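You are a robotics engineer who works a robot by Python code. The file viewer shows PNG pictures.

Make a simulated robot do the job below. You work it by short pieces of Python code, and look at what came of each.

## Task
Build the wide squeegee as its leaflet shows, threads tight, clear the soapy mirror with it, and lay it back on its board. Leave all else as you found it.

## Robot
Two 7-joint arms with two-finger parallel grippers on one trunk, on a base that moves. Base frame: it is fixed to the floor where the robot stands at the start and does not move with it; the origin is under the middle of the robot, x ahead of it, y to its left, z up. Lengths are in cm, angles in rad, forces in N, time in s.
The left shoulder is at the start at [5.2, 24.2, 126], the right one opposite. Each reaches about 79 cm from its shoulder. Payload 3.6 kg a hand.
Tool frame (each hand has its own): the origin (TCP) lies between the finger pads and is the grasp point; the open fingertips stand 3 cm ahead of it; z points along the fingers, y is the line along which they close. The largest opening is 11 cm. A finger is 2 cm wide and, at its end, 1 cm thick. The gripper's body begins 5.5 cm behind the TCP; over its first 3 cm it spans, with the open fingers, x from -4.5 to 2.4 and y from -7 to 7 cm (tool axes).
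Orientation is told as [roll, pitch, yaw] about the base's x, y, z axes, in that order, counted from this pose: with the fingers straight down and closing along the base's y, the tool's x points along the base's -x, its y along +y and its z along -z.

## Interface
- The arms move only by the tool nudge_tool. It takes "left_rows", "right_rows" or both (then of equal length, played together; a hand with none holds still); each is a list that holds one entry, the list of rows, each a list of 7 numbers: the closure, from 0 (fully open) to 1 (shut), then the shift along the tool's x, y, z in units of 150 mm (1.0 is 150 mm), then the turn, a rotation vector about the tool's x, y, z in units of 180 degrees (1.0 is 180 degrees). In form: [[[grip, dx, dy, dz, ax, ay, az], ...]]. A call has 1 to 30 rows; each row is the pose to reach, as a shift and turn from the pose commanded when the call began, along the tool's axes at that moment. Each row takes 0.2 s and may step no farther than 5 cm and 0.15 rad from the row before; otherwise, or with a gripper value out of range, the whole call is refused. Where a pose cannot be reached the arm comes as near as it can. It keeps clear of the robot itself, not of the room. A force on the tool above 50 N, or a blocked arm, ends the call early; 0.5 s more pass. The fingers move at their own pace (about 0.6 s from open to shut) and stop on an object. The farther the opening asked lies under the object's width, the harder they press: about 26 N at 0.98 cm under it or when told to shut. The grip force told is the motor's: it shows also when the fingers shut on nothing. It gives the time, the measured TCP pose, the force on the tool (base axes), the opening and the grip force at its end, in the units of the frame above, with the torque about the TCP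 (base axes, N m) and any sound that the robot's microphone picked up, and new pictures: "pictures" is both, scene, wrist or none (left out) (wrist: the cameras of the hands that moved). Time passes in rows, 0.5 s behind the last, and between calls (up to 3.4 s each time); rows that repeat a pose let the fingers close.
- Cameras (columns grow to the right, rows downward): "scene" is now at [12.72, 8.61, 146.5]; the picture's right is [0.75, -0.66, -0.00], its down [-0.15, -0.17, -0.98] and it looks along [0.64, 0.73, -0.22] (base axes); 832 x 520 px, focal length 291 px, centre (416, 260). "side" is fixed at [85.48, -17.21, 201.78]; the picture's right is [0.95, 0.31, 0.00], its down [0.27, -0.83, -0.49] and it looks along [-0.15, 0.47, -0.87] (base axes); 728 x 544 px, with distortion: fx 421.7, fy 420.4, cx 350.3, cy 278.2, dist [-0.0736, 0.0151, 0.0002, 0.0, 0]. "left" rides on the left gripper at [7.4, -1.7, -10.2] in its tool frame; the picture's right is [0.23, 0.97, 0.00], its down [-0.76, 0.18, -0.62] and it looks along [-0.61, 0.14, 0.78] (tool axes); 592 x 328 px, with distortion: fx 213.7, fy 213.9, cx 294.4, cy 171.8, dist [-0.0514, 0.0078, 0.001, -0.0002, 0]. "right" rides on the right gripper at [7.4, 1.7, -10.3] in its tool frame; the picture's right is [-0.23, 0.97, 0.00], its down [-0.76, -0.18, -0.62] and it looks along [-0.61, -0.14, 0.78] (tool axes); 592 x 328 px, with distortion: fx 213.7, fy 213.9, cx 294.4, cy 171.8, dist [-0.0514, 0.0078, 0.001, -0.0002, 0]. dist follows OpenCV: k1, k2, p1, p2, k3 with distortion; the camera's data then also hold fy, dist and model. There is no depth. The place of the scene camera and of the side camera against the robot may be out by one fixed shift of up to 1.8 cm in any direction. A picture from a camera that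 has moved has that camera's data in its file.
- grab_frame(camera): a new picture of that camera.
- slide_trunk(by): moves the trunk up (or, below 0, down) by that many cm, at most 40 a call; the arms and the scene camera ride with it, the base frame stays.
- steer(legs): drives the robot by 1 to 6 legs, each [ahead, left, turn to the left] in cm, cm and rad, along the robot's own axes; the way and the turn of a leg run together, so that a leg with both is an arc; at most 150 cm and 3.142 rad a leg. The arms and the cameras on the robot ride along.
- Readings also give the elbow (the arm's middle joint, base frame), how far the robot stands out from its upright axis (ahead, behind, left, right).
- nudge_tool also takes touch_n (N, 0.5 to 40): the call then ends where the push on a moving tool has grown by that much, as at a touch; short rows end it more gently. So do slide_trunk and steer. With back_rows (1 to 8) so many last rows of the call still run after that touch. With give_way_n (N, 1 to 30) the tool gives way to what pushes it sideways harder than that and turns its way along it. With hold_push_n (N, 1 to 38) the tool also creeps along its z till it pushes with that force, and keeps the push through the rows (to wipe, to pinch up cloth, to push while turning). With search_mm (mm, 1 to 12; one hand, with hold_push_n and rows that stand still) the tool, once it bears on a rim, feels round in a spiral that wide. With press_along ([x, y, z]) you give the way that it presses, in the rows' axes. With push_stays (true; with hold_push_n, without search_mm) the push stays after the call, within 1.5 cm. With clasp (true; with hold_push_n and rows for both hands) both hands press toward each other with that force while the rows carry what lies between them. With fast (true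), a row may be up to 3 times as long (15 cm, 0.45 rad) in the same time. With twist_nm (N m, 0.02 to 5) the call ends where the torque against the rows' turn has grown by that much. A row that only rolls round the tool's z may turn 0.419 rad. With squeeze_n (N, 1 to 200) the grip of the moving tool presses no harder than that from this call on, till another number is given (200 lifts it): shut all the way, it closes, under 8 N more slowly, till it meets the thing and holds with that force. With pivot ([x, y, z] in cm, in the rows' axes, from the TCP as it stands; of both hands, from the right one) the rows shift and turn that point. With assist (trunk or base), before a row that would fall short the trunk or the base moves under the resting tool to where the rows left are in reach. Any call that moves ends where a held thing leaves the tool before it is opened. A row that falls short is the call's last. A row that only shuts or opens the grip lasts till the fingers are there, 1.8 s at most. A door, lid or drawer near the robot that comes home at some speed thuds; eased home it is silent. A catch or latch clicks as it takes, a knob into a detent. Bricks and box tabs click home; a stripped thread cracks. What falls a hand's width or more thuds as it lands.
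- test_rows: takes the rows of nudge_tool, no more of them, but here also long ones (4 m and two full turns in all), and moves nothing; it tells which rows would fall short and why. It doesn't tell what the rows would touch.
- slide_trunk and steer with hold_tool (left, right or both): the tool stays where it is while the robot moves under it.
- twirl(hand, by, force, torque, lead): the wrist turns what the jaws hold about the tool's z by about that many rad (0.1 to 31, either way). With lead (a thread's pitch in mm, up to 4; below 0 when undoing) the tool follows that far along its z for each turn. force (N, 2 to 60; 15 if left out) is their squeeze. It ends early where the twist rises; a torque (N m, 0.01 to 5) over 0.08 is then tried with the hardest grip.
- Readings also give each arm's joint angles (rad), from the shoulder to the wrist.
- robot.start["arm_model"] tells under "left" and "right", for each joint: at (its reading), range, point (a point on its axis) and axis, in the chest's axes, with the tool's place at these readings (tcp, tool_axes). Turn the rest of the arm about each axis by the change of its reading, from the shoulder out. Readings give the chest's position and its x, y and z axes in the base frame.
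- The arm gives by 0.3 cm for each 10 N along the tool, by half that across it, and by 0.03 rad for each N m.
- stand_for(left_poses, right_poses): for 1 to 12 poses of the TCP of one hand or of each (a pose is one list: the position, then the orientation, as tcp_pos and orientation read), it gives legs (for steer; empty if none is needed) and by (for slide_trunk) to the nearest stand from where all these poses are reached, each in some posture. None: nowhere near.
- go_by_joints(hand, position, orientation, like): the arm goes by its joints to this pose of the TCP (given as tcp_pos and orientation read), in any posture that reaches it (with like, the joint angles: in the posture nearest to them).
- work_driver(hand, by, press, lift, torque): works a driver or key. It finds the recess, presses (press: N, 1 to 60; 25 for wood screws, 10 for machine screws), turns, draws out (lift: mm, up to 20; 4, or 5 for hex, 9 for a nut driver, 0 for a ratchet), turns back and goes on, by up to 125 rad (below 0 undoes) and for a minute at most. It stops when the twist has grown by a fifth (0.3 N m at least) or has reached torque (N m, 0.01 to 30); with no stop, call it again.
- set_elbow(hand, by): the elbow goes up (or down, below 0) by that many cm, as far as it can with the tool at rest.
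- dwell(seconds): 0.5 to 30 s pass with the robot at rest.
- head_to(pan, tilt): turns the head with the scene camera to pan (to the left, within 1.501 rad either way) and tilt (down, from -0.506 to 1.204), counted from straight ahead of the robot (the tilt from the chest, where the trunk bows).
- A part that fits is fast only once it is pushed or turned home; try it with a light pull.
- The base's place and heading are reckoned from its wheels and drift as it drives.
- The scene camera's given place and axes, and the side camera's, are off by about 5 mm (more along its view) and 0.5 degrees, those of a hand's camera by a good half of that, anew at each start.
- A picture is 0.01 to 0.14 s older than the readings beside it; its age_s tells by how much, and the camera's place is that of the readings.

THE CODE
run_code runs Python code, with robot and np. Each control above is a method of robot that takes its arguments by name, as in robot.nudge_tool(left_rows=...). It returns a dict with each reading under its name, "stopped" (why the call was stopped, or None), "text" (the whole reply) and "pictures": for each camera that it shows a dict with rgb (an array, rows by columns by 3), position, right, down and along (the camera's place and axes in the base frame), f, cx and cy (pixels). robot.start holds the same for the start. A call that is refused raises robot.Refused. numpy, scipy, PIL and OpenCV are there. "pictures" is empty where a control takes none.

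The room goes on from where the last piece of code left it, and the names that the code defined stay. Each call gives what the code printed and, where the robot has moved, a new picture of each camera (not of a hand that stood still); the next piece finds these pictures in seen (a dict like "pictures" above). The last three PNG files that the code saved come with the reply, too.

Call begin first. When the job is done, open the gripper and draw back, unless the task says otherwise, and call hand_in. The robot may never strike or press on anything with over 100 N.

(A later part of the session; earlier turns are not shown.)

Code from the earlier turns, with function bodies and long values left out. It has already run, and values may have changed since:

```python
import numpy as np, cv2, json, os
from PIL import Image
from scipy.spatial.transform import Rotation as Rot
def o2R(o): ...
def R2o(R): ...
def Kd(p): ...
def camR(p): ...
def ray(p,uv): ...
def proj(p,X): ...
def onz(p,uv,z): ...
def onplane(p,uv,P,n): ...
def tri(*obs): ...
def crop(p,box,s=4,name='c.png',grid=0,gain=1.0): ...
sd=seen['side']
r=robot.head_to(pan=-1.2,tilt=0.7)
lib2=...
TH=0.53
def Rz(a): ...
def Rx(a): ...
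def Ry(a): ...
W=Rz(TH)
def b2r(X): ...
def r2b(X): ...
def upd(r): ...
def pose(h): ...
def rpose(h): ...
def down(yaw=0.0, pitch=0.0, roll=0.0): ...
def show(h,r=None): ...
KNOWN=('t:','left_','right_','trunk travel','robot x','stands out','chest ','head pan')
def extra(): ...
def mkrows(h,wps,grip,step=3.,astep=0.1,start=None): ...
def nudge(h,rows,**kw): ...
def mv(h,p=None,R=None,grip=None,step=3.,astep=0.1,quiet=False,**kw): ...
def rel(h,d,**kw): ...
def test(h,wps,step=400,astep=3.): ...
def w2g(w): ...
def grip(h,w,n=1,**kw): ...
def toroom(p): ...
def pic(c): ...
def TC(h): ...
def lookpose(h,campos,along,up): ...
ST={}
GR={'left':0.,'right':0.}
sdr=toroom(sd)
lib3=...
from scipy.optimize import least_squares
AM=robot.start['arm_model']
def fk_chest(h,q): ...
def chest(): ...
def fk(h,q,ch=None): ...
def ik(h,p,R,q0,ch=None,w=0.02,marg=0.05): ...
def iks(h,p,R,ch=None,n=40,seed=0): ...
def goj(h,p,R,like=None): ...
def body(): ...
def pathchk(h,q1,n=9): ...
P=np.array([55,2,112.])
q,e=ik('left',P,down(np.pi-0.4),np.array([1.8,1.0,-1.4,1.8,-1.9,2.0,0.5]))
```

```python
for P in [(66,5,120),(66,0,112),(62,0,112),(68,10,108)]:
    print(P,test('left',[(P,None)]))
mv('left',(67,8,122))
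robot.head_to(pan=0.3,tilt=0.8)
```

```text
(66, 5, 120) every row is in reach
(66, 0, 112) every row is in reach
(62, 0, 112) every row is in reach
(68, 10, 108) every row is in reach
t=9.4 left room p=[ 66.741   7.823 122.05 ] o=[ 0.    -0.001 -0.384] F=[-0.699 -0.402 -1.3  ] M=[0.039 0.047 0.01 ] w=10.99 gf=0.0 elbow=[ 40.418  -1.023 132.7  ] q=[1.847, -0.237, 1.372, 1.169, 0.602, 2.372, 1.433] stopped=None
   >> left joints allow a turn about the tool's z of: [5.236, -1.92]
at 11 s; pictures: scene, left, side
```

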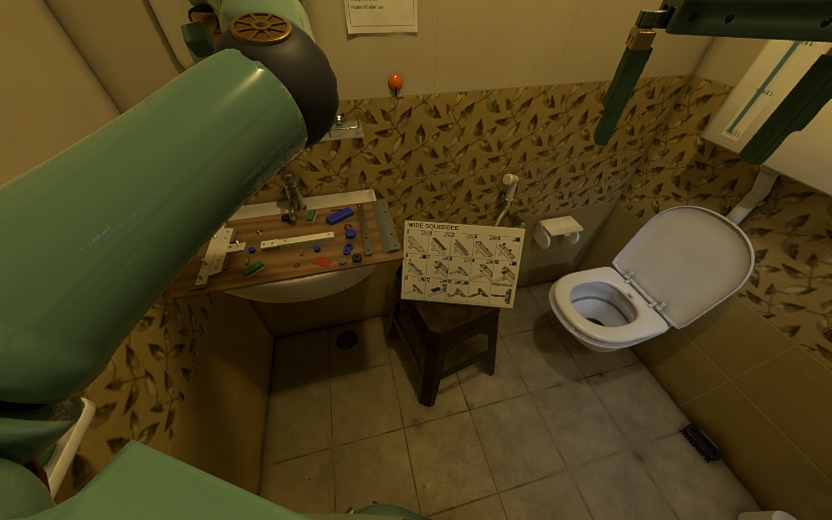

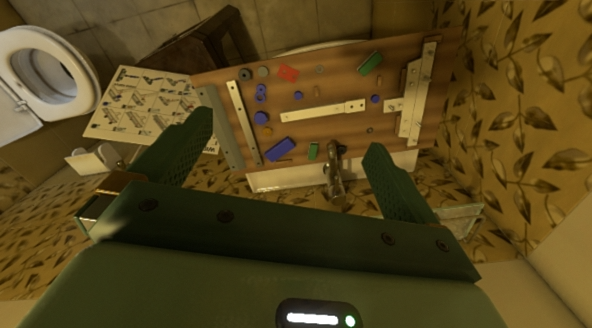

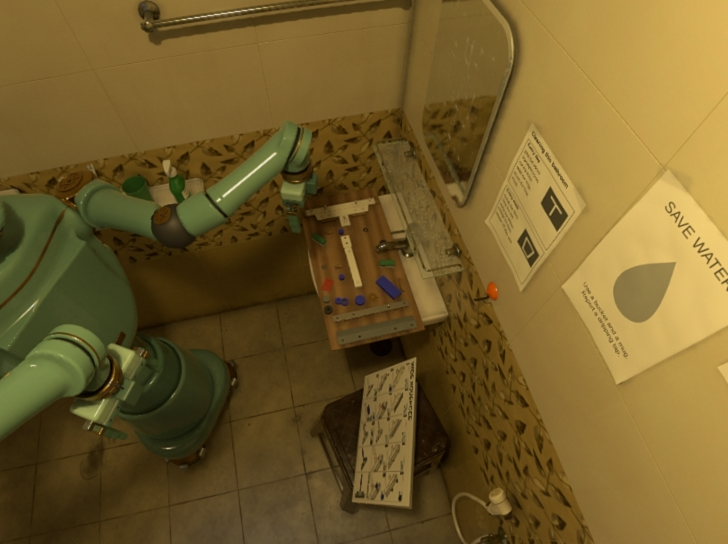

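```python
def pathstats(h,q1,q0=None,n=15):
    q0=np.array(ST[h+'_joint angles']) if q0 is None else q0
    A=[fk(h,q0+(q1-q0)*s) for s in np.linspace(0,1,n)]
    T=np.array([a[0] for a in A]);E=np.array([a[2][3] for a in A]);Wr=np.array([a[2][5] for a in A])
    d=T-T[0];L=T[-1]-T[0];s=np.clip(d@L/max(L@L,1e-6),0,1);dev=np.linalg.norm(d-s[:,None]*L,axis=1).max()
    return dev,T.min(0),T.max(0),E.min(0),E.max(0),Wr.min(0),Wr.max(0)
res=[]
for P in [(62,0,108),(55,0,105),(50,5,100)]:
  for m,q,e in iks('left',np.array(P,float),down(-0.4),n=40):
    if e[1]>15 and m>0.15: res.append((pathstats('left',q),P,m,q,e))
res.sort(key=lambda x:x[0][0])
for s,P,m,q,e in res[:8]: print(P,round(m,2),q.round(2),e.round(0),'dev',round(s[0],1),[x.round(0) for x in s[1:5]])
```

```text
(50, 5, 100) 0.48 [ 0.8   0.95 -0.74  2.03  2.03 -2.31  1.81] [ 41.  32. 113.] dev 44.5 [array([ 50., -11., 100.]), array([ 70.,  39., 163.]), array([ 40.,  -1., 113.]), array([ 47.,  32., 133.])]
(50, 5, 100) 0.35 [ 1.37  1.11 -1.46  2.03 -2.32  1.8  -2.65] [ 44.  33. 122.] dev 48.0 [array([ 32.,  -8., 100.]), array([ 67.,  33., 155.]), array([ 40.,  -1., 122.]), array([ 48.,  33., 133.])]
(62, 0, 108) 0.5 [ 1.32  0.76 -1.    1.44  2.16 -2.36  1.58] [ 47.  24. 120.] dev 48.5 [array([ 62., -16., 108.]), array([ 72.,  32., 170.]), array([ 40.,  -1., 120.]), array([ 48.,  24., 133.])]
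(55, 0, 105) 0.58 [ 1.21  0.85 -1.02  1.77  2.15 -2.28  1.76] [ 46.  27. 118.] dev 49.4 [array([ 55., -16., 105.]), array([ 71.,  35., 171.]), array([ 40.,  -1., 118.]), array([ 48.,  27., 133.])]
(62, 0, 108) 0.55 [ 1.35  0.78 -1.06  1.44  2.16 -2.31  1.55] [ 47.  24. 120.] dev 49.4 [array([ 62., -17., 108.]), array([ 72.,  32., 171.]), array([ 40.,  -1., 120.]), array([ 48.,  24., 133.])]
(55, 0, 105) 0.24 [ 1.6   0.93 -1.57  1.77 -2.2   1.87 -2.76] [ 47.  28. 125.] dev 49.9 [array([ 32., -12., 105.]), array([ 67.,  31., 158.]), array([ 40.,  -1., 125.]), array([ 48.,  28., 133.])]
(50, 5, 100) 0.48 [ 1.07  1.06 -1.09  2.03  1.98 -2.02  1.69] [ 43.  33. 118.] dev 49.9 [array([ 50., -14., 100.]), array([ 69.,  39., 170.]), array([ 40.,  -1., 118.]), array([ 48.,  33., 133.])]
(50, 5, 100) 0.48 [ 1.07  1.06 -1.1   2.03  1.97 -2.02  1.69] [ 43.  33. 118.] dev 50.1 [array([ 50., -14., 100.]), array([ 69.,  39., 170.]), array([ 40.,  -1., 118.]), array([ 48.,  33., 133.])]
at 11 s; pictures: none, as the robot has not moved
```

```python
def ik_elbow(h,p,R,q0,E,we=0.05,marg=0.1,ch=None):
    lo,hi=np.array(AM[h]['range']).T; q0=np.clip(q0,lo+marg+1e-3,hi-marg-1e-3)
    def f(q):
        pp,RR,pts=fk(h,q,ch); return np.r_[pp-p,20*Rot.from_matrix(RR@R.T).as_rotvec(),we*(pts[3]-E),0.02*(q-q0)]
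    s=least_squares(f,q0,bounds=(lo+marg,hi-marg),max_nfev=80)
    q,e=ik(h,p,R,s.x,ch); return q,e
q=np.array(ST['left_joint angles']); plan=[]
for P,R,E in [((68,3,110),down(-0.2,-0.4),(40,0,118)),((68,3,110),down(0,-0.6),(40,4,108)),((68,3,110),down(0,-0.6),(40,12,104)),((68,3,110),down(0,-0.6),(42,22,108)),((62,3,108),down(0.2,-0.3),(45,27,116)),((56,3,106),down(0.3,0),(46,28,121))]:
    q1,e=ik_elbow('left',np.array(P,float),R,q,np.array(E,float)); s=pathstats('left',q1,q); print(q1.round(2),round(e,2),fk('left',q1)[2][3].round(0),'dev',round(s[0],1),s[1].round(0),s[2].round(0)); q=q1; plan.append((P,R,q1))
```

```text
[ 1.14 -0.3   0.74  1.59  1.55  2.27  1.85] 0.0 [ 37.  -2. 113.] dev 2.4 [ 67.   3. 110.] [ 69.   8. 122.]
[ 0.86 -0.09  0.32  1.73  1.86  2.29  2.32] 0.0 [ 36.   5. 106.] dev 1.3 [ 68.   3. 110.] [ 69.   4. 111.]
[0.81 0.19 0.05 1.73 2.08 2.45 2.52] 0.0 [ 39.  12. 105.] dev 0.7 [ 68.   3. 110.] [ 68.   3. 111.]
[ 0.84  0.5  -0.25  1.73  2.49  2.4   2.9 ] 0.0 [ 42.  20. 108.] dev 0.9 [ 68.   3. 110.] [ 68.   3. 111.]
[ 0.89  0.62 -0.41  1.74  2.52  2.81  2.95] 1.29 [ 43.  23. 110.] dev 0.1 [ 63.   3. 108.] [ 68.   3. 110.]
[ 0.75  0.63 -0.27  1.74  2.77  2.81  2.95] 5.83 [ 41.  24. 108.] dev 0.2 [ 59.   3. 104.] [ 63.   4. 108.]
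at 11 s; pictures: none, as the robot has not moved
```

```python
def chest_at(x,y,hd,z=126.2):
    C=Rz(hd)@Ry(0.089); return np.array([x,y,z])+Rz(hd)@np.array([3.0,-0.4,0]),C
ch=chest_at(31,0,-0.4)
for name,q0 in [('pos',[1.0,0.8,-1.0,1.4,-2.3,1.8,-1.0]),('neg',[1.0,0.8,-1.0,1.4,2.15,-1.8,0])]:
  for P in [(72,38,86),(92,38,86),(80,15,86),(72,-8,86),(92,-8,86)]:
    best=None
    for q7 in(-2,0,2):
        qq=np.array(q0);qq[6]=q7
        q,e=ik('left',np.array(P,float),down(np.pi/2),qq,ch)
        d=np.abs(q-qq)[:6].sum()+e
        if best is None or d<best[0]: best=(d,q,e)
    d,q,e=best; print(name,P,q.round(2),round(e,2),fk('left',q,ch)[2][3].round(0))
```

```text
pos (72, 38, 86) [ 0.77  1.69 -1.54  1.94 -2.07  0.86 -1.03] 0.0 [ 57.  49. 127.]
pos (92, 38, 86) [ 0.71  1.14 -0.86  1.06 -2.22  1.47 -1.77] 0.0 [ 65.  41. 115.]
pos (80, 15, 86) [ 0.67  1.03 -1.    1.83 -2.6   1.66 -0.96] 0.0 [ 65.  39. 112.]
pos (72, -8, 86) [ 0.95  0.43 -1.33  1.68 -2.81  1.88 -0.59] 0.0 [ 70.  21. 107.]
pos (92, -8, 86) [ 1.15  0.15 -1.11  0.64 -2.66  1.65 -1.24] 0.0 [ 71.  11. 112.]
neg (72, 38, 86) [ 0.72  1.69 -1.5   1.94  1.52 -0.85  2.56] 0.0 [ 57.  49. 127.]
neg (92, 38, 86) [ 0.75  1.15 -0.94  1.06  1.8  -1.45  2.21] 0.0 [ 65.  41. 115.]
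neg (80, 15, 86) [ 1.79  0.89 -2.52  1.76  1.8  -0.83  2.95] 1.6 [ 73.  33. 126.]
neg (72, -8, 86) [ 0.94  0.43 -1.33  1.68  1.53 -1.89 -2.53] 0.0 [ 70.  21. 107.]
neg (92, -8, 86) [ 1.31  0.18 -1.65  0.64  1.88 -1.44  2.88] 0.0 [ 73.  11. 115.]
at 11 s; pictures: none, as the robot has not moved
```

```python
def goq(h,q):
    p,R,_=fk(h,np.array(q)); return goj(h,p,R,q)
steps=[plan[0][2],plan[1][2],[0.8,0.2,0.0,1.75,2.0,1.4,1.8],[0.85,0.35,-0.3,1.8,1.6,0.5,1.2],[0.9,0.45,-0.55,1.85,-0.5,0.4,-0.4],[0.95,0.6,-0.8,1.9,-2.2,0.6,-1.2],[1.1,0.75,-1.05,1.85,-2.4,1.4,-1.5],[1.3,0.85,-1.25,1.8,-2.45,2.0,-1.6]]
q=np.array(ST['left_joint angles'])
for q1 in steps:
    q1=np.array(q1); s=pathstats('left',q1,q); p,R,pts=fk('left',q1); print(p.round(0),R[:,2].round(2),pts[3].round(0),'dev',round(s[0],1),s[1].round(0),s[2].round(0)); q=q1
```

```text
[ 68.   3. 110.] [ 0.38 -0.08 -0.92] [ 37.  -2. 113.] dev 2.4 [ 67.   3. 110.] [ 69.   8. 122.]
[ 68.   3. 110.] [ 0.56 -0.   -0.83] [ 36.   5. 106.] dev 1.3 [ 68.   3. 110.] [ 69.   4. 111.]
[ 74.   7. 125.] [ 0.96  0.29 -0.03] [ 39.  12. 105.] dev 2.9 [ 68.   3. 110.] [ 74.   8. 125.]
[ 63.  -7. 141.] [ 0.54 -0.23  0.81] [ 41.  15. 107.] dev 4.2 [ 63.  -7. 125.] [ 74.   7. 141.]
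[ 47. -19. 137.] [-0.16 -0.75  0.64] [ 42.  17. 108.] dev 4.3 [ 47. -19. 137.] [ 63.  -7. 143.]
[ 49. -24. 120.] [ 0.07 -0.99 -0.08] [ 43.  21. 110.] dev 3.4 [ 45. -24. 120.] [ 49. -19. 137.]
[ 52. -14. 104.] [ 0.12 -0.56 -0.82] [ 45.  24. 114.] dev 2.1 [ 49. -24. 104.] [ 52. -14. 120.]
[ 53.  -3. 102.] [ 0.   -0.03 -1.  ] [ 46.  26. 119.] dev 0.9 [ 52. -14. 102.] [ 53.  -3. 104.]
at 11 s; pictures: none, as the robot has not moved
```

```python
mv('right',(27,-46,122))
for q1 in steps:
    goq('left',q1)
body()
```

```text
t=13.2 right room p=[ 27.102 -45.944 121.79 ] o=[-0.     0.001 -0.531] F=[-0.628 -0.675  0.5  ] M=[-0.009  0.005 -0.02 ] w=10.99 gf=0.0 elbow=[ -1.31  -51.411 138.84 ] q=[2.271, 0.815, -1.948, 1.698, -1.798, 1.962, -2.972] stopped=None
   >> right joints allow a turn about the tool's z of: [6.283, 0.0]
t=15.0 left room p=[ 67.947   2.898 109.93 ] o=[ 0.002 -0.397 -0.199] F=[-0.259  0.152 -1.5  ] M=[-0.019 -0.012  0.01 ] w=10.99 gf=0.0 elbow=[ 36.415  -2.317 113.38 ] q=[1.154, -0.316, 0.756, 1.593, 1.536, 2.257, 1.845] stopped=None
t=16.9 left room p=[ 68.141   3.051 109.6  ] o=[-0.    -0.606  0.002] F=[-0.286  1.095 -0.1  ] M=[ 0.046  0.019 -0.01 ] w=10.99 gf=0.0 elbow=[ 41.832  19.451 107.1  ] q=[0.829, 0.478, -0.22, 1.735, 2.456, 2.402, 2.878] stopped=None
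t=18.6 left room p=[ 74.596   7.243 124.82 ] o=[ 1.538 -0.073 -1.275] F=[ 0.208 -0.238 -0.3  ] M=[-0.035  0.02  -0.04 ] w=10.99 gf=0.3 elbow=[ 45.653  27.516 117.92 ] q=[1.197, 0.883, -0.951, 1.754, 2.302, 1.922, 2.304] stopped=None
t=20.3 left room p=[ 63.411  -7.019 141.05 ] o=[-2.943  0.608 -0.071] F=[-1.08  -0.063 -0.3  ] M=[-0.009  0.005 -0.01 ] w=10.99 gf=0.0 elbow=[ 46.871  25.678 123.67 ] q=[1.539, 0.862, -1.421, 1.799, 1.681, 1.433, 1.272] stopped=None
t=24.1 left room p=[ 46.734 -19.559 136.77 ] o=[ 2.299  0.261 -3.128] F=[-0.36  -0.021 -0.2  ] M=[-0.019 -0.012 -0.02 ] w=10.99 gf=0.1 elbow=[ 46.109  20.677 137.07 ] q=[2.157, 0.635, -2.293, 1.857, 1.262, 1.422, -2.082] stopped=None
t=28.4 left room p=[ 49.507 -24.499 119.72 ] o=[-1.477  0.532  0.122] F=[-0.384 -1.05   0.1  ] M=[-0.014 -0.004  0.02 ] w=10.99 gf=0.1 elbow=[ 45.452  22.662 114.79 ] q=[1.14, 0.707, -1.061, 1.902, -2.251, 0.405, -0.897] stopped=None
t=30.1 left room p=[ 52.38  -14.453 103.77 ] o=[-0.572  0.196  0.492] F=[-0.259  0.152 -0.3  ] M=[-0.036 -0.002  0.   ] w=10.99 gf=0.0 elbow=[ 45.503  24.37  114.97 ] q=[1.117, 0.761, -1.073, 1.854, -2.382, 1.384, -1.487] stopped=None
t=31.4 left room p=[ 53.237  -2.843 102.37 ] o=[-0.024  0.022  0.771] F=[-1.059 -0.423 -0.1  ] M=[0. 0. 0.] w=10.99 gf=0.1 elbow=[ 46.347  26.008 119.42 ] q=[1.33, 0.852, -1.279, 1.794, -2.423, 1.983, -1.588] stopped=None
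base room [0.437 0.173] hd -0.53 chest [  2.87  -1.67 126.07] lean -0.0894 out [54.4, 32.4, 53.0, 52.5] trunk [-37.5, 38.8] None
at 31 s; pictures: scene, right, left, side
```

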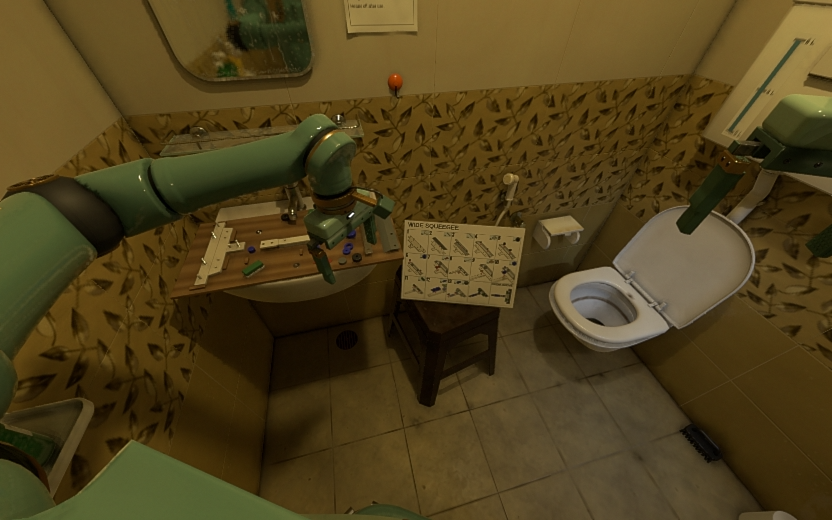

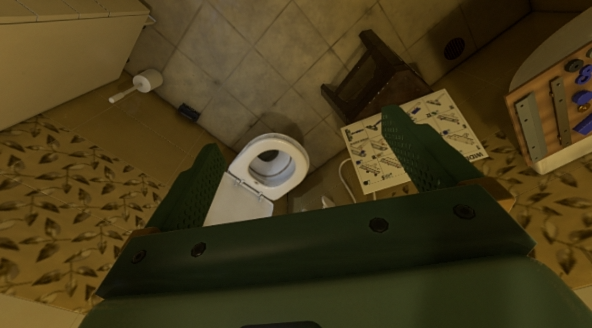

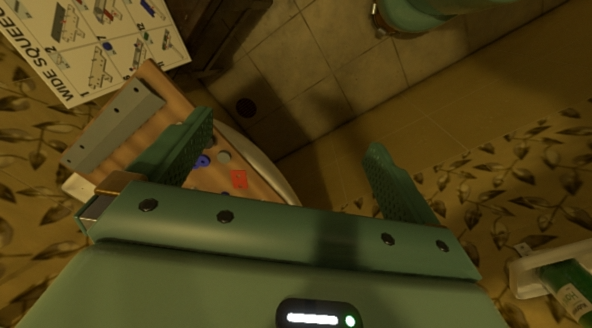

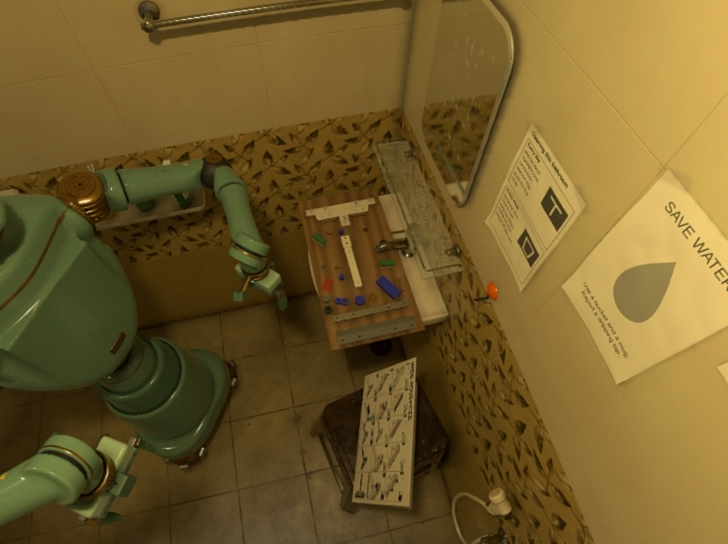

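```python
mv('left',(50,-3,108),down(0.77))
d=r2b([25,-3,0])
r=upd(robot.steer(legs=[[float(d[0]),float(d[1]),0.0]])); body(); show('left'); show('right')
r=upd(robot.slide_trunk(by=-14,hold_tool='left')); body(); show('left'); show('right')
```

```text
t=32.5 left room p=[ 49.992  -2.901 107.95 ] o=[-0.006  0.002  0.772] F=[ 0.913 -0.419  0.3  ] M=[-0.05   0.053  0.01 ] w=10.99 gf=0.0 elbow=[ 46.809  25.61  122.32 ] q=[1.456, 0.853, -1.274, 1.918, -2.41, 2.166, -1.56] stopped=None
   >> left joints allow a turn about the tool's z of: [1.571, -4.887]
base room [24.475 -2.379] hd -0.52 chest [ 27.618  -4.255 126.02 ] lean -0.0903 out [52.0, 30.5, 53.0, 52.4] trunk [-37.4, 39.0] None 
t=36.2 left room p=[ 74.929  -4.867 107.8  ] o=[-0.005  0.003  0.784] F=[ 0.375  0.244 -0.9  ] M=[ 0.027  0.007 -0.01 ] w=10.99 gf=0.0 elbow=[ 71.385  23.879 122.36 ] q=[1.456, 0.853, -1.274, 1.918, -2.41, 2.168, -1.559] stopped=None
t=36.2 right room p=[ 52.514 -48.188 121.97 ] o=[ 0.001  0.002 -0.521] F=[0.238 0.208 0.   ] M=[-0.014 -0.004  0.01 ] w=10.99 gf=0.0 elbow=[ 24.193 -54.034 138.59 ] q=[2.276, 0.813, -1.944, 1.696, -1.799, 1.972, -2.976] stopped=None
base room [24.458 -2.369] hd -0.52 chest [ 31.347  -6.278 112.15 ] lean -0.2131 out [52.1, 30.5, 53.3, 54.4] trunk [-23.4, 53.0] None 
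t=39.0 left room p=[ 74.873  -4.845 107.89 ] o=[-0.005  0.001  0.784] F=[0.166 0.482 1.2  ] M=[-0.019 -0.012 -0.01 ] w=10.99 gf=0.0 elbow=[ 74.846  22.013 115.92 ] q=[1.923, 0.869, -1.23, 1.97, -2.297, 2.513, -1.667] stopped=None
t=39.0 right room p=[ 52.341 -48.226 107.95 ] o=[ 0.001  0.    -0.519] F=[0.187 0.122 0.8  ] M=[-0.016  0.032 -0.01 ] w=10.99 gf=0.0 elbow=[ 25.121 -57.139 122.44 ] q=[2.367, 0.923, -1.819, 1.885, -1.874, 2.068, -2.902] stopped=None
at 39 s; pictures: scene, right, left, side
```

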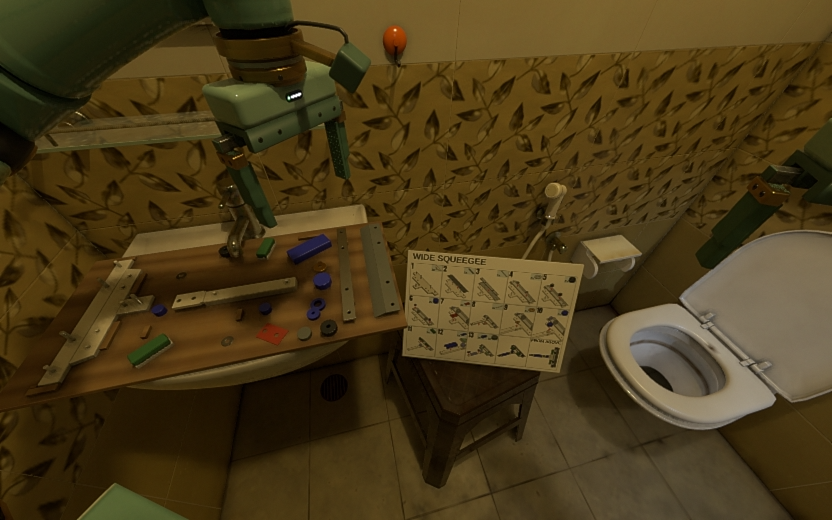

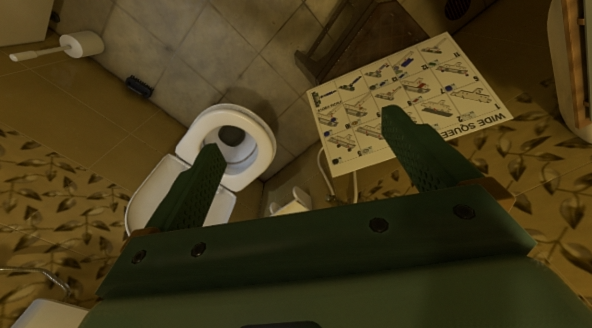

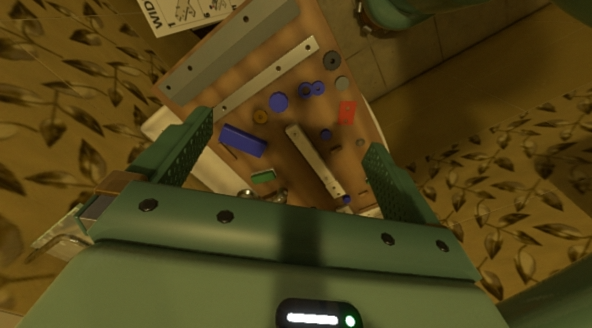

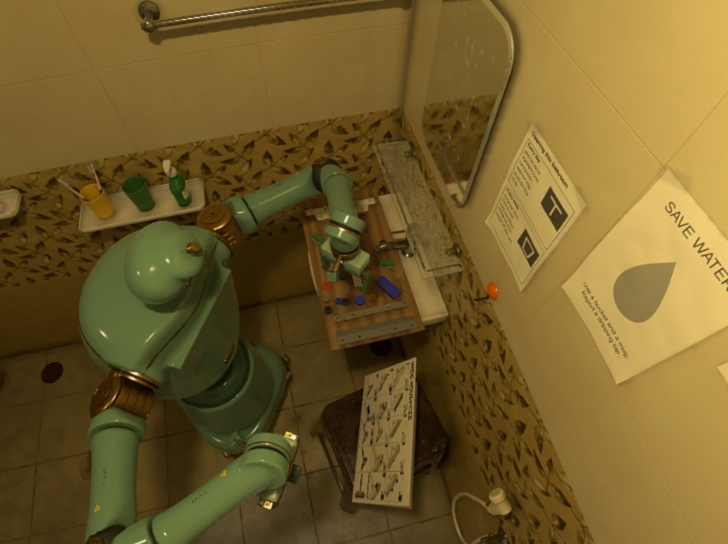

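```python
a=toroom(seen['scene']); b=toroom(seen['right']); c=toroom(seen['side'])
LC=[]
for n,ua,ub,uc in [('TL',(408,250),(513,118),(416,358)),('TR',(584,264),(332,178),(410,509)),('BL',(403,356),(447,32),(363,376)),('BR',(559,373),(306,90),(352,502))]:
    X,e=tri((a,ua),(b,ub),(c,uc)); print(n,X,e); LC.append(X)
LC=np.array(LC); Lc=LC.mean(0); Lx=(LC[1]-LC[0]+LC[3]-LC[2])/2; Ly=(LC[0]-LC[2]+LC[1]-LC[3])/2
print(np.linalg.norm(Lx),np.linalg.norm(Ly)); Lx/=np.linalg.norm(Lx); Ly-=Lx*(Lx@Ly); Ly/=np.linalg.norm(Ly); Ln=np.cross(Lx,Ly); print(Lc,Lx,Ly,Ln)
# tool: z into the leaflet, camera below the hand
RL=np.stack([-Ly,np.cross(-Ln,-Ly),-Ln],1); print(RL,np.linalg.det(RL))
P=Lc+Ln*16+Ly*8
print(P,test('right',[(P,RL)]))
for x,y in [(-15,20),(15,20),(-15,0),(15,0)]:
    P2=Lc+Ln*6+Ly*y+Lx*x; q,e=ik('right',P2,RL,np.array(ST['right_joint angles'])); print(P2,q.round(2),round(e,2),test('right',[(P,RL),(P2,RL)]))
```

```text
TL [ 94.564 -19.941  75.116] [0.96, 0.54, 0.81]
TR [ 81.402 -60.961  74.16 ] [0.98, 0.4, 0.65]
BL [ 79.598 -15.098  49.654] [1.06, 0.41, 0.72]
BR [ 66.456 -55.499  47.393] [1.13, 0.8, 0.44]
42.81241161269377 30.531727335498324
[ 80.505 -37.875  61.581] [-0.307 -0.951 -0.038] [ 0.483 -0.19   0.855] [-0.82   0.244  0.518]
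[[-0.483  0.307  0.82 ]
 [ 0.19   0.951 -0.244]
 [-0.855  0.038 -0.518]] 0.9999999999999998
[ 71.252 -35.483  76.703] right hand would fall short: row 1 (row 1: joint 5 at its end (1 is at the shoulder); short by 11.5 cm and 0.314 rad; another posture of the arm reaches the last pose; with assist the robot looks for a place from which the rows are in reach)
[ 89.857 -25.942  82.345] [ 1.63 -0.29 -2.18  0.84 -2.81  0.86 -1.56] 0.0 right hand would fall short: row 1, 2 (row 1: joint 5 at its end (1 is at the shoulder); short by 11.5 cm and 0.314 rad; another posture of the arm reaches the last pose; with assist the robot looks for a place from which the rows are in reach)
[ 80.641 -54.469  81.218] [ 1.29  0.49 -1.37  1.14 -2.81  0.58 -2.36] 0.83 right hand would fall short: row 1, 2 (row 1: joint 5 at its end (1 is at the shoulder); short by 11.5 cm and 0.314 rad; another posture of the arm reaches the last pose; with assist the robot looks for a place from which the rows are in reach)
[ 80.194 -22.145  65.251] [ 1.4  -0.35 -2.5   0.81 -2.81  0.81 -1.27] 3.88 right hand would fall short: row 1, 2 (row 1: joint 5 at its end (1 is at the shoulder); short by 11.5 cm and 0.314 rad; another posture of the arm reaches the last pose; with assist the robot looks for a place from which the rows are in reach)
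[ 70.977 -50.672  64.124] [ 0.62  0.32 -0.65  1.04 -2.81  0.25 -2.95] 1.8 right hand would fall short: row 1, 2 (row 1: joint 5 at its end (1 is at the shoulder); short by 11.5 cm and 0.314 rad; another posture of the arm reaches the last pose; with assist the robot looks for a place from which the rows are in reach)
at 39 s; pictures: scene, side
```

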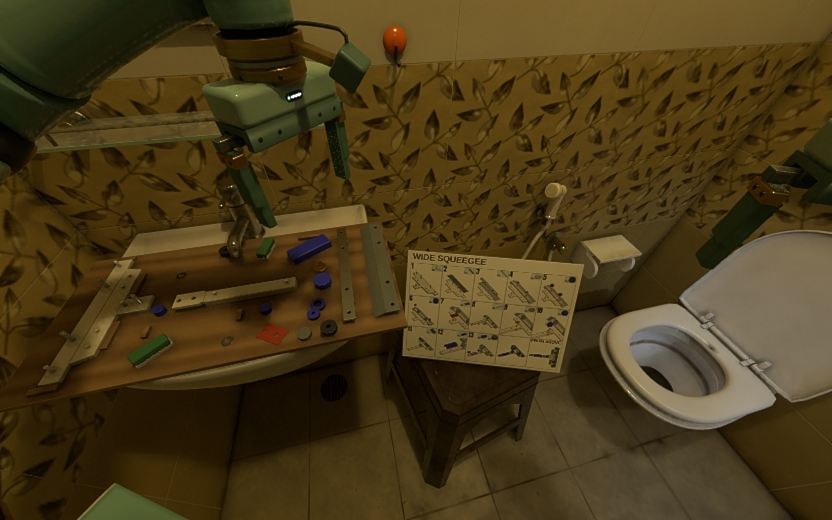

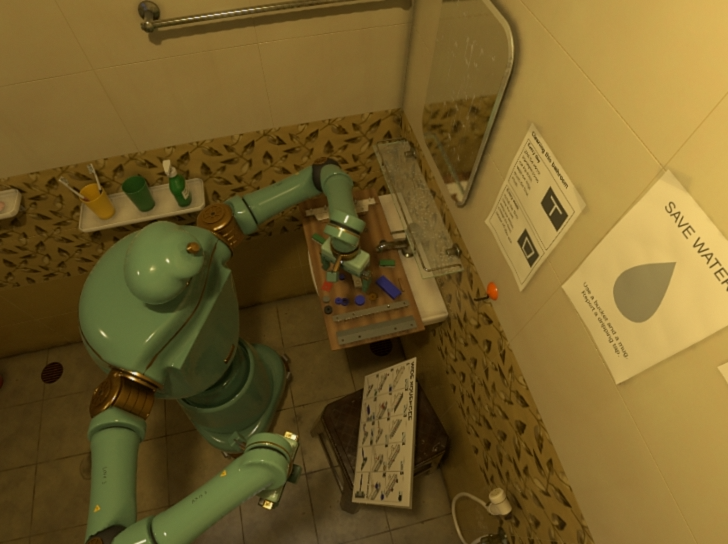

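```python
def Rleaf(t): return Rot.from_rotvec(-Lx*t).as_matrix()@RL
for t in (0.3,0.5,0.7):
    R=Rleaf(t); print(t,R[:,2])
    P=Lc+Ln*16+Ly*4
    for x,y in [(-10,12),(12,12),(-10,-2),(12,-2)]:
        P2=Lc+Ln*6+Ly*y+Lx*x; q,e=ik('right',P2,R,np.array(ST['right_joint angles'])); print('  ',P2.round(0),q.round(2),round(e,2),test('right',[(P,R),(P2,R)])[:150])
for m,q,e in iks('right',Lc+Ln*16+Ly*4,RL,n=30)[:8]: print(round(m,2),q.round(2),e.round(0),round(pathstats('right',q)[0]))
```

```text
0.3 [ 0.64  -0.177 -0.747]
   [ 84. -29.  75.] [ 1.43 -0.07 -1.8   0.96 -2.77  0.97 -2.08] 0.0 right hand would fall short: row 1, 2 (row 1: joint 3, 5 at its end (1 is at the shoulder); short by 4.0 cm and 0.087 rad; another posture of the arm 
   [ 78. -50.  74.] [ 1.47  0.43 -1.82  1.16 -2.56  0.67 -2.22] 0.0 right hand would fall short: row 1, 2 (row 1: joint 3, 5 at its end (1 is at the shoulder); short by 4.0 cm and 0.087 rad; another posture of the arm 
   [ 78. -27.  63.] [ 1.38 -0.2  -2.37  0.92 -2.81  0.77 -1.4 ] 0.0 right hand would fall short: row 1, 2 (row 1: joint 3, 5 at its end (1 is at the shoulder); short by 4.0 cm and 0.087 rad; another posture of the arm 
   [ 71. -47.  63.] [ 1.14  0.44 -1.66  1.08 -2.81  0.55 -2.15] 1.24 right hand would fall short: row 1, 2 (row 1: joint 3, 5 at its end (1 is at the shoulder); short by 4.0 cm and 0.087 rad; another posture of the arm 
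0.5 [ 0.488 -0.123 -0.864]
   [ 84. -29.  75.] [ 1.51 -0.16 -1.89  0.77 -2.29  0.96 -2.36] 0.0 every row is in reach
   [ 78. -50.  74.] [ 1.49  0.35 -1.78  1.01 -2.19  0.82 -2.65] 0.0 every row is in reach
   [ 78. -27.  63.] [ 1.28 -0.13 -1.99  0.82 -2.58  0.84 -2.03] 0.0 every row is in reach
   [ 71. -47.  63.] [ 1.26  0.39 -1.82  1.05 -2.5   0.64 -2.32] 0.0 every row is in reach
0.7 [ 0.316 -0.065 -0.947]
   [ 84. -29.  75.] [ 1.43 -0.35 -1.58  0.3  -2.24  1.15 -2.91] 0.12 every row is in reach
   [ 78. -50.  74.] [ 1.64  0.19 -2.13  0.77 -1.57  0.86 -2.95] 0.26 every row is in reach
   [ 78. -27.  63.] [ 1.28 -0.23 -1.97  0.58 -2.14  0.9  -2.48] 0.0 every row is in reach
   [ 71. -47.  63.] [ 1.33  0.29 -1.89  0.87 -2.04  0.76 -2.72] 0.0 every row is in reach
0.75 [ 0.55  0.34 -0.97  1.72 -0.03 -1.08  1.32] [ 27. -41.  84.] 23
0.74 [ 1.21  0.45 -1.83  1.72  0.17 -1.3   2.15] [ 36. -50.  95.] 16
0.69 [ 0.48  0.29 -0.86  1.72 -0.05 -1.04  1.2 ] [ 26. -39.  83.] 24
0.48 [ 1.4   0.38 -2.08  1.72  0.24 -1.34  2.38] [ 40. -50.  99.] 15
0.47 [ 0.29  0.07 -0.56  1.72 -0.06 -0.93  0.77] [ 25. -31.  81.] 29
0.4 [ 0.25  0.   -0.48  1.72 -0.06 -0.9   0.64] [ 25. -29.  81.] 30
0.28 [ 1.21  0.45 -1.83  1.72  2.59  1.3  -1.71] [ 36. -50.  95.] 22
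0.1 [ 0.28  0.05 -0.53  1.72  2.6   0.91 -2.91] [ 25. -30.  81.] 26
at 39 s; pictures: scene, side
```

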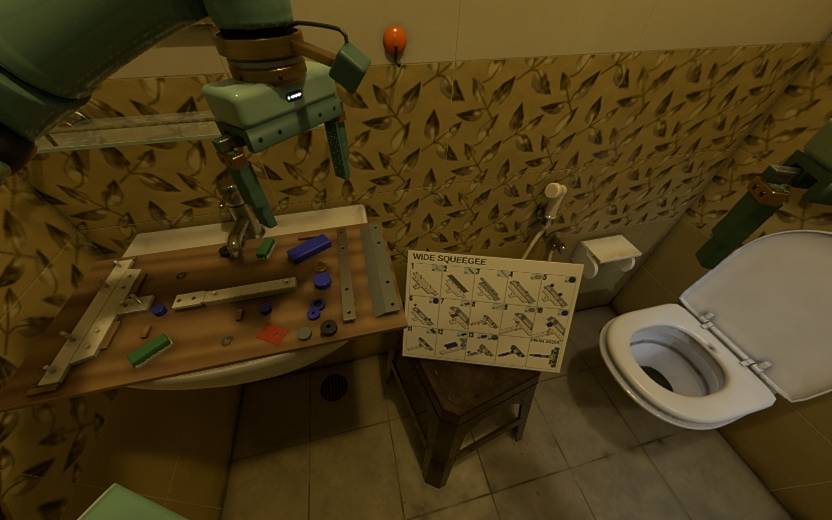

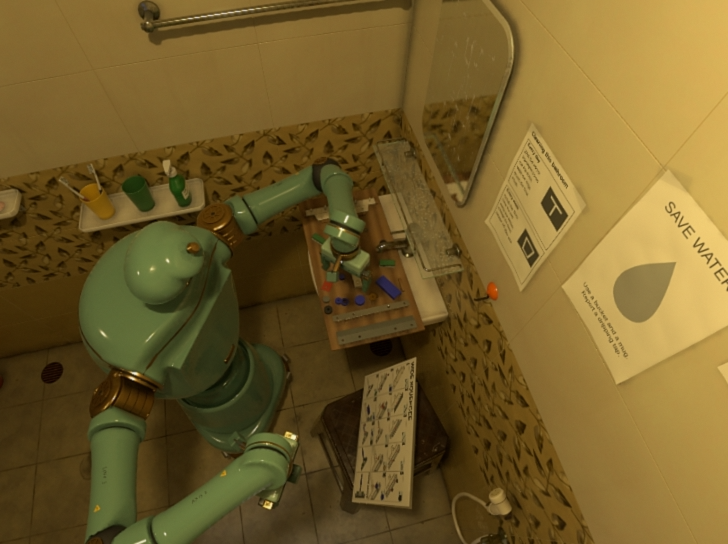

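```python
qq=np.array([1.21,0.45,-1.83,1.72,0.17,-1.3,2.15]); pathchk('right',qq)
goj('right',Lc+Ln*20+Ly*6,RL,qq)
def rect(p,O,ex,ey,xr,yr,s=30):
    xs=np.arange(xr[0],xr[1],1/s); ys=np.arange(yr[1],yr[0],-1/s)
    X=np.array(O)+xs[None,:,None]*np.array(ex)+ys[:,None,None]*np.array(ey)
    Xc=(X-p['position'])@camR(p); K,d=Kd(p)
    x=Xc[...,0]/Xc[...,2];y=Xc[...,1]/Xc[...,2];r2=x*x+y*y
    k=1+d[0]*r2+d[1]*r2*r2
    xd=x*k+2*d[2]*x*y+d[3]*(r2+2*x*x); yd=y*k+d[2]*(r2+2*y*y)+2*d[3]*x*y
    u=K[0,0]*xd+K[0,2];v=K[1,1]*yd+K[1,2]; u[Xc[...,2]<0.1]=-10
    return cv2.remap(p['rgb'],u.astype(np.float32),v.astype(np.float32),cv2.INTER_CUBIC)
def save(im,name,gain=1.): Image.fromarray(np.clip(im*float(gain),0,255).astype(np.uint8)).save(name)
p1=pic('right'); save(rect(p1,Lc,Lx,Ly,(-24,24),(-18,18),25),'a.png',1.5)
```

```text
0.0 tcp [ 52. -48. 108.] elb [ 25. -57. 123.] wr [ 52. -48. 127.]
0.12 tcp [ 57. -43. 103.] elb [ 28. -57. 121.] wr [ 55. -48. 122.]
0.25 tcp [ 62. -38. 100.] elb [ 31. -57. 118.] wr [ 57. -46. 116.]
0.38 tcp [ 66. -33.  98.] elb [ 33. -57. 115.] wr [ 59. -45. 110.]
0.5 tcp [ 70. -30.  96.] elb [ 35. -56. 111.] wr [ 59. -43. 104.]
0.62 tcp [ 74. -29.  93.] elb [ 36. -55. 107.] wr [ 59. -40.  98.]
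0.75 tcp [ 75. -31.  88.] elb [ 37. -54. 103.] wr [ 58. -37.  93.]
0.88 tcp [ 74. -33.  81.] elb [ 37. -52.  99.] wr [ 56. -34.  88.]
1.0 tcp [ 69. -35.  73.] elb [ 37. -50.  95.] wr [ 54. -30.  83.]
t=44.1 right room p=[ 66.982 -34.158  77.01 ] o=[ 0.078 -1.023 -0.384] F=[-0.324 -0.158  0.2  ] M=[-0.02  -0.035 -0.01 ] w=10.99 gf=0.1 elbow=[ 33.629 -50.846  94.25 ] q=[1.131, 0.541, -1.672, 1.923, 0.232, -1.422, 2.026] stopped=None
at 44 s; pictures: scene, right, side, a.png
```

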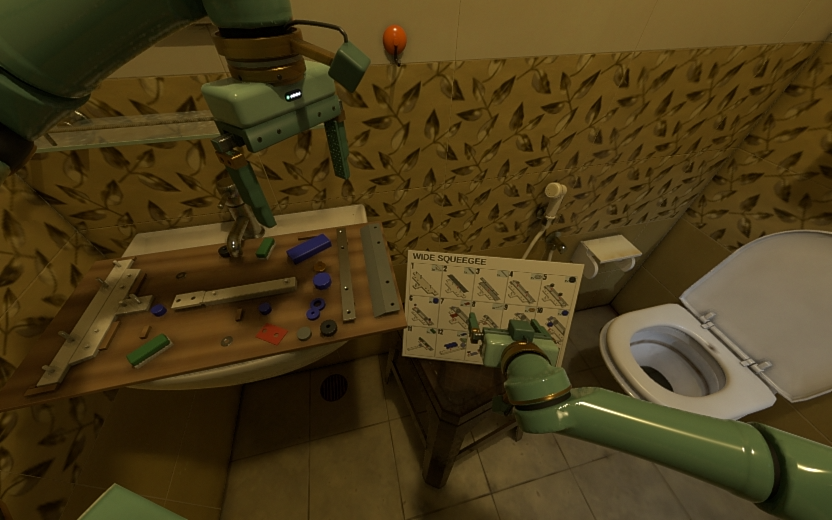

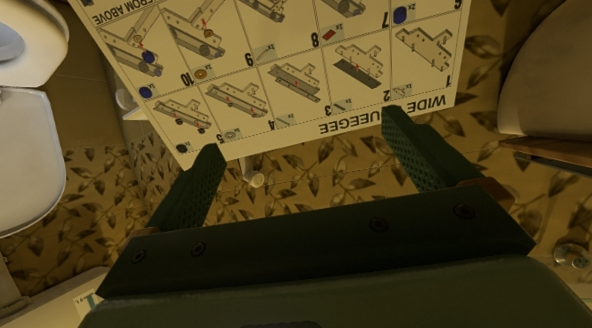

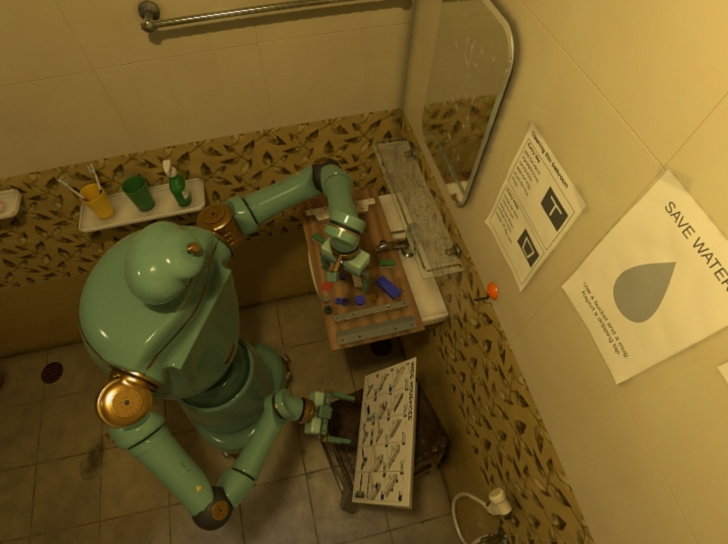

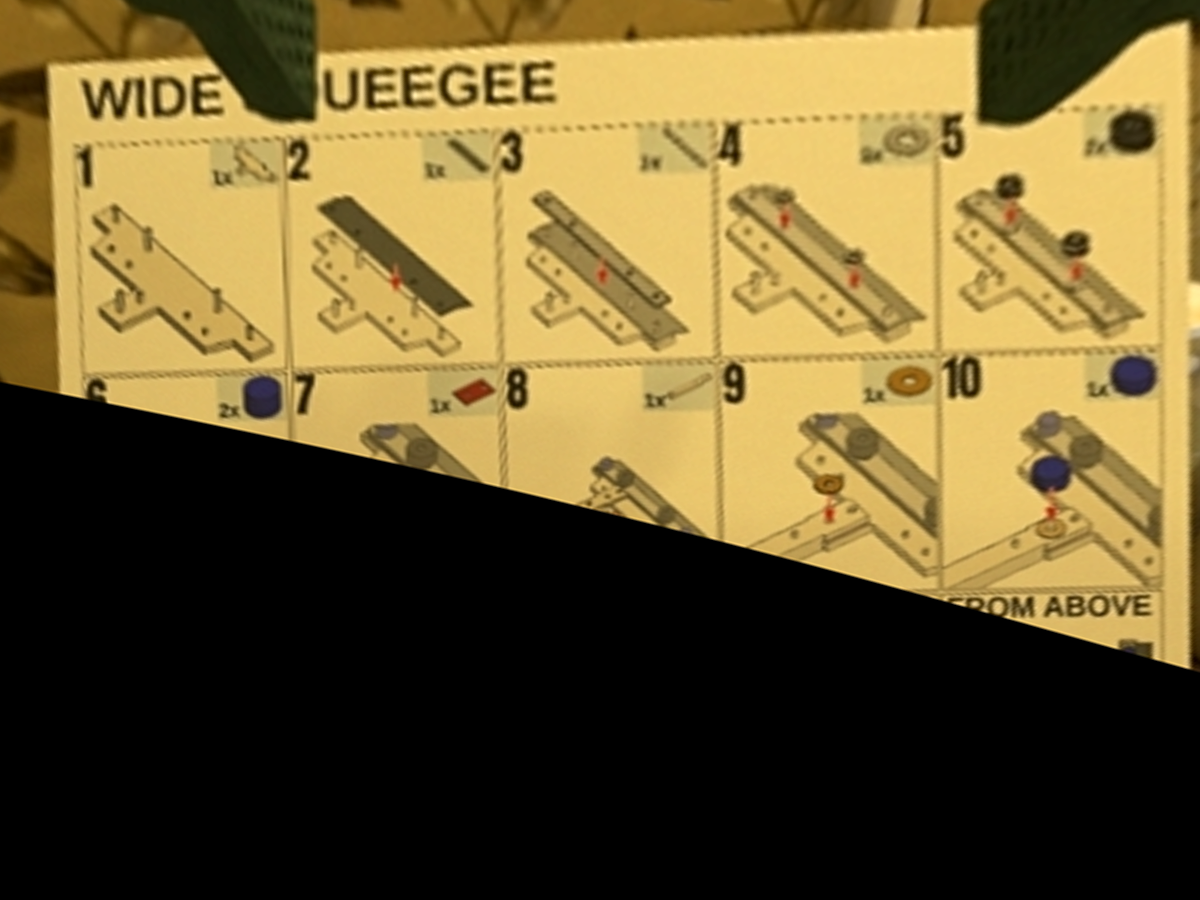

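```python
mv('right',Lc+Ln*16+Ly*-5,RL)
p2=pic('right'); save(rect(p2,Lc,Lx,Ly,(-24,24),(-18,18),25),'a.png',1.5)
```

```text
t=45.3 right room p=[ 64.993 -32.923  65.62 ] o=[ 0.063 -1.027 -0.362] F=[-0.173  0.101  0.8  ] M=[0.   0.   0.04] w=10.99 gf=0.0 elbow=[ 33.005 -47.363  89.91 ] q=[0.981, 0.442, -1.803, 1.613, -0.087, -1.26, 2.206] stopped=None
   >> right joints allow a turn about the tool's z of: [2.443, -5.934]
at 45 s; pictures: scene, right, side, a.png
```

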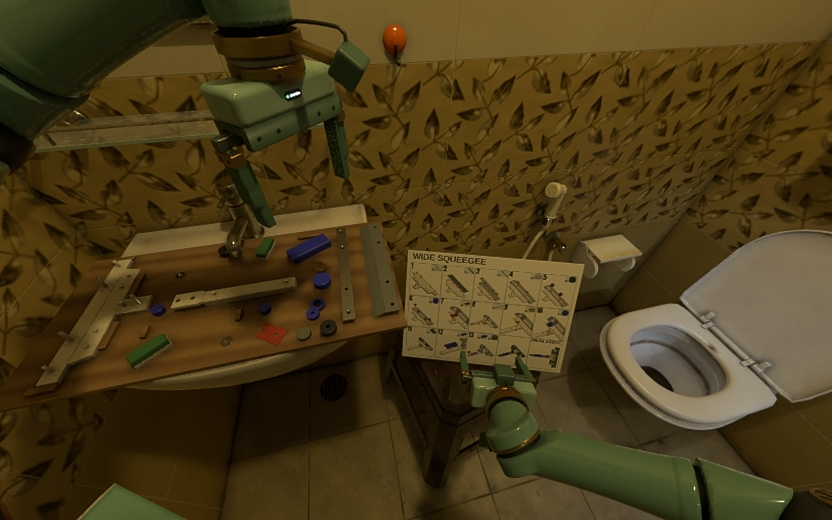

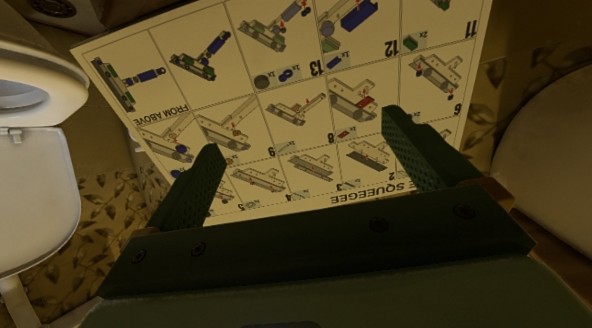

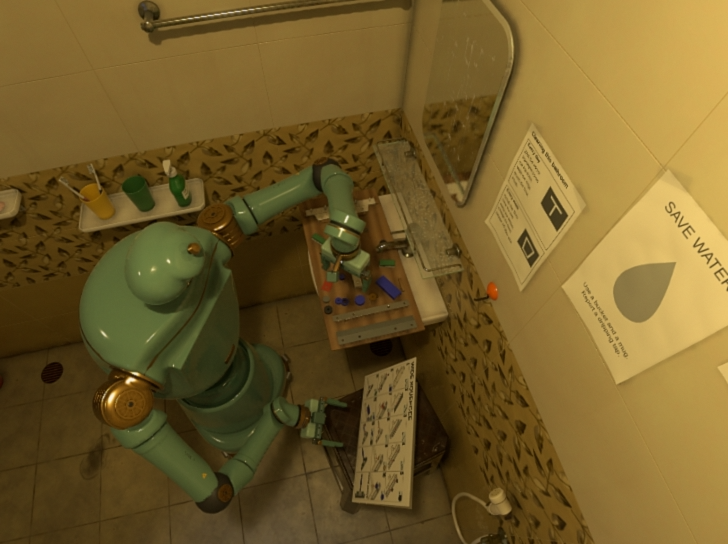

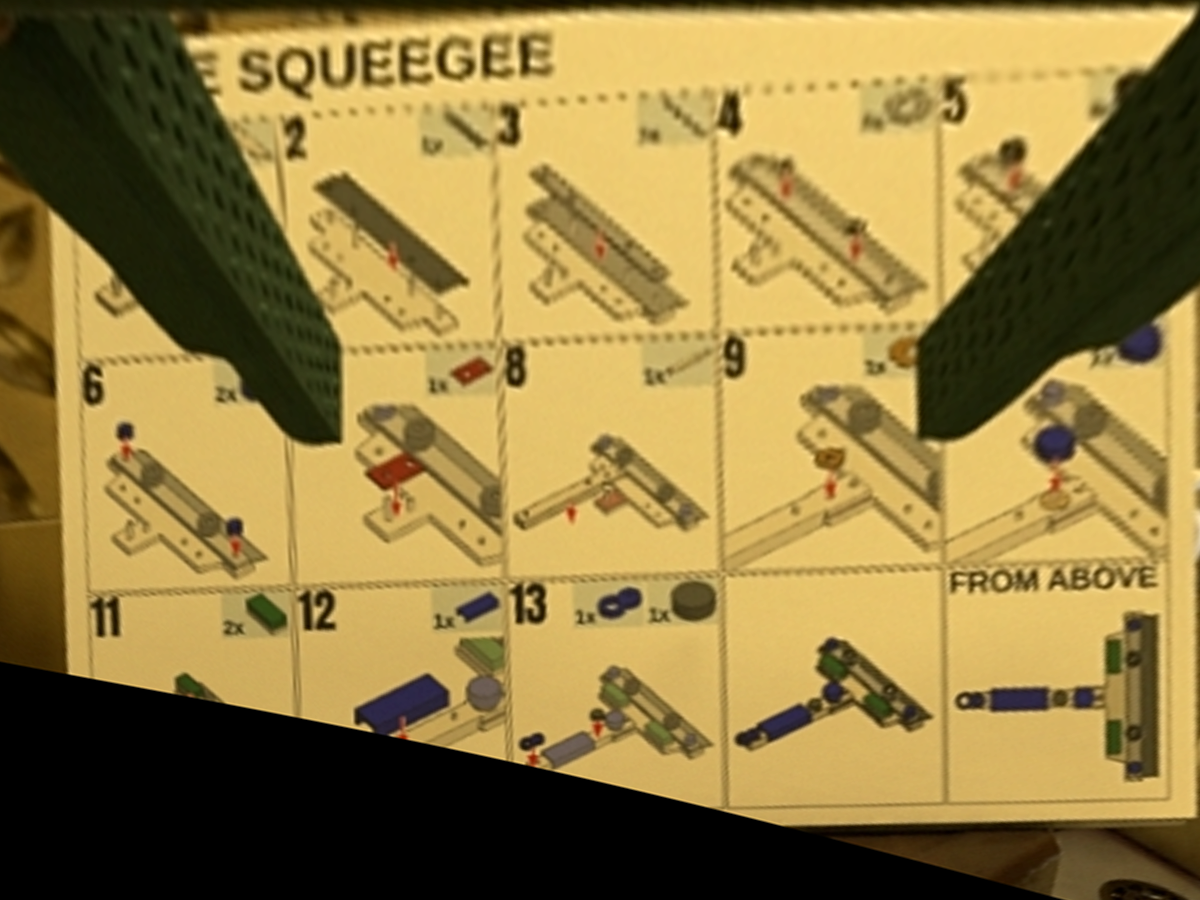

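```python
def unrect(O,ex,ey,xr,yr,s,xy): return np.array(O)+(xr[0]+xy[0]/s)*np.array(ex)+(yr[1]-xy[1]/s)*np.array(ey)
pairs=[((290,372),(287,349)),((503,364),(501,340)),((719,358),(719,332)),((720,594),(723,573)),((941,590),(945,565)),((500,132),(496,101)),((938,113),(941,80)),((80,374),(81,361))]
Xs=[]
for u1,u2 in pairs[:-1]:
    A=unrect(Lc,Lx,Ly,(-24,24),(-18,18),25,u1);B=unrect(Lc,Lx,Ly,(-24,24),(-18,18),25,u2)
    X,e=tri((p1,proj(p1,A)),(p2,proj(p2,B))); Xs.append(X); print(np.array([Lx,Ly,Ln])@(X-Lc),e)
```

```text
[-11.717   2.837   1.941] [0.0, 0.0]
[-3.759  3.125  2.012] [0.03, 0.03]
[4.266 3.326 2.162] [0.03, 0.03]
[ 4.402 -5.472  1.975] [0.02, 0.02]
[12.465 -5.271  2.298] [0.01, 0.01]
[-3.881 11.646  2.32 ] [0.06, 0.06]
[12.248 12.277  2.462] [0.03, 0.03]
at 45 s; pictures: none, as the robot has not moved
```

```python
Lc=Lc+2.15*Ln
Lx2=Lx+0.025*Ly+0.015*Ln; Lx2/=np.linalg.norm(Lx2); Ly2=Ly+0.012*Ln; Ly2-=Lx2*(Lx2@Ly2); Ly2/=np.linalg.norm(Ly2); Ln2=np.cross(Lx2,Ly2)
LP={}
for j,y in [(2,-6.5),(1,2.0),(0,10.5)]:
    xs=[-11,-5,2,9,14]
    if j==1: xs=xs[::-1]
    for x in xs:
        r=mv('right',Lc+Ln2*6+Ly2*y+Lx2*x,RL,quiet=True)
        LP[(j,x)]=pic('right')
show('right')
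mv('right',Lc+Ln*16+Ly*8,RL)
def panel(j,i,s=55):
    cx=-15.8+8.08*i; cy=7.4-8.6*j; x=[-11,-5,2,9,14][i]
    return rect(LP[(j,x)],Lc,Lx2,Ly2,(cx-4.5,cx+4.5),(cy-4.7,cy+4.7),s)
for j,n in enumerate('abc'):
    ps=[panel(j,i) for i in range(5)]; ps=[p[:515,:494] for p in ps]
    save(np.vstack([np.hstack(ps[:3]),np.hstack(ps[3:]+[0*ps[0]])]),n+'.png',1.5)
```

```text
t=61.8 right room p=[ 74.54 -50.93  74.77] o=[ 0.07  -1.023 -0.373] F=[-0.202 -0.345 -0.3  ] M=[-0.009  0.005 -0.01 ] w=10.99 gf=0.0 elbow=[ 35.58  -53.589 100.09 ] q=[1.384, 0.581, -1.854, 1.393, 0.096, -0.703, 1.976] stopped=None
   >> right joints allow a turn about the tool's z of: [3.316, -5.76]
t=63.4 right room p=[ 69.58  -35.124  77.52 ] o=[ 0.07  -1.023 -0.375] F=[ 0.634  0.092 -0.8  ] M=[-0.009  0.005  0.01 ] w=10.99 gf=0.1 elbow=[ 36.445 -51.361  96.93 ] q=[1.271, 0.501, -1.777, 1.85, 0.288, -1.375, 2.091] stopped=None
   >> right joints allow a turn about the tool's z of: [2.443, -5.76]
at 63 s; pictures: scene, right, side, a.png, b.png, c.png
```

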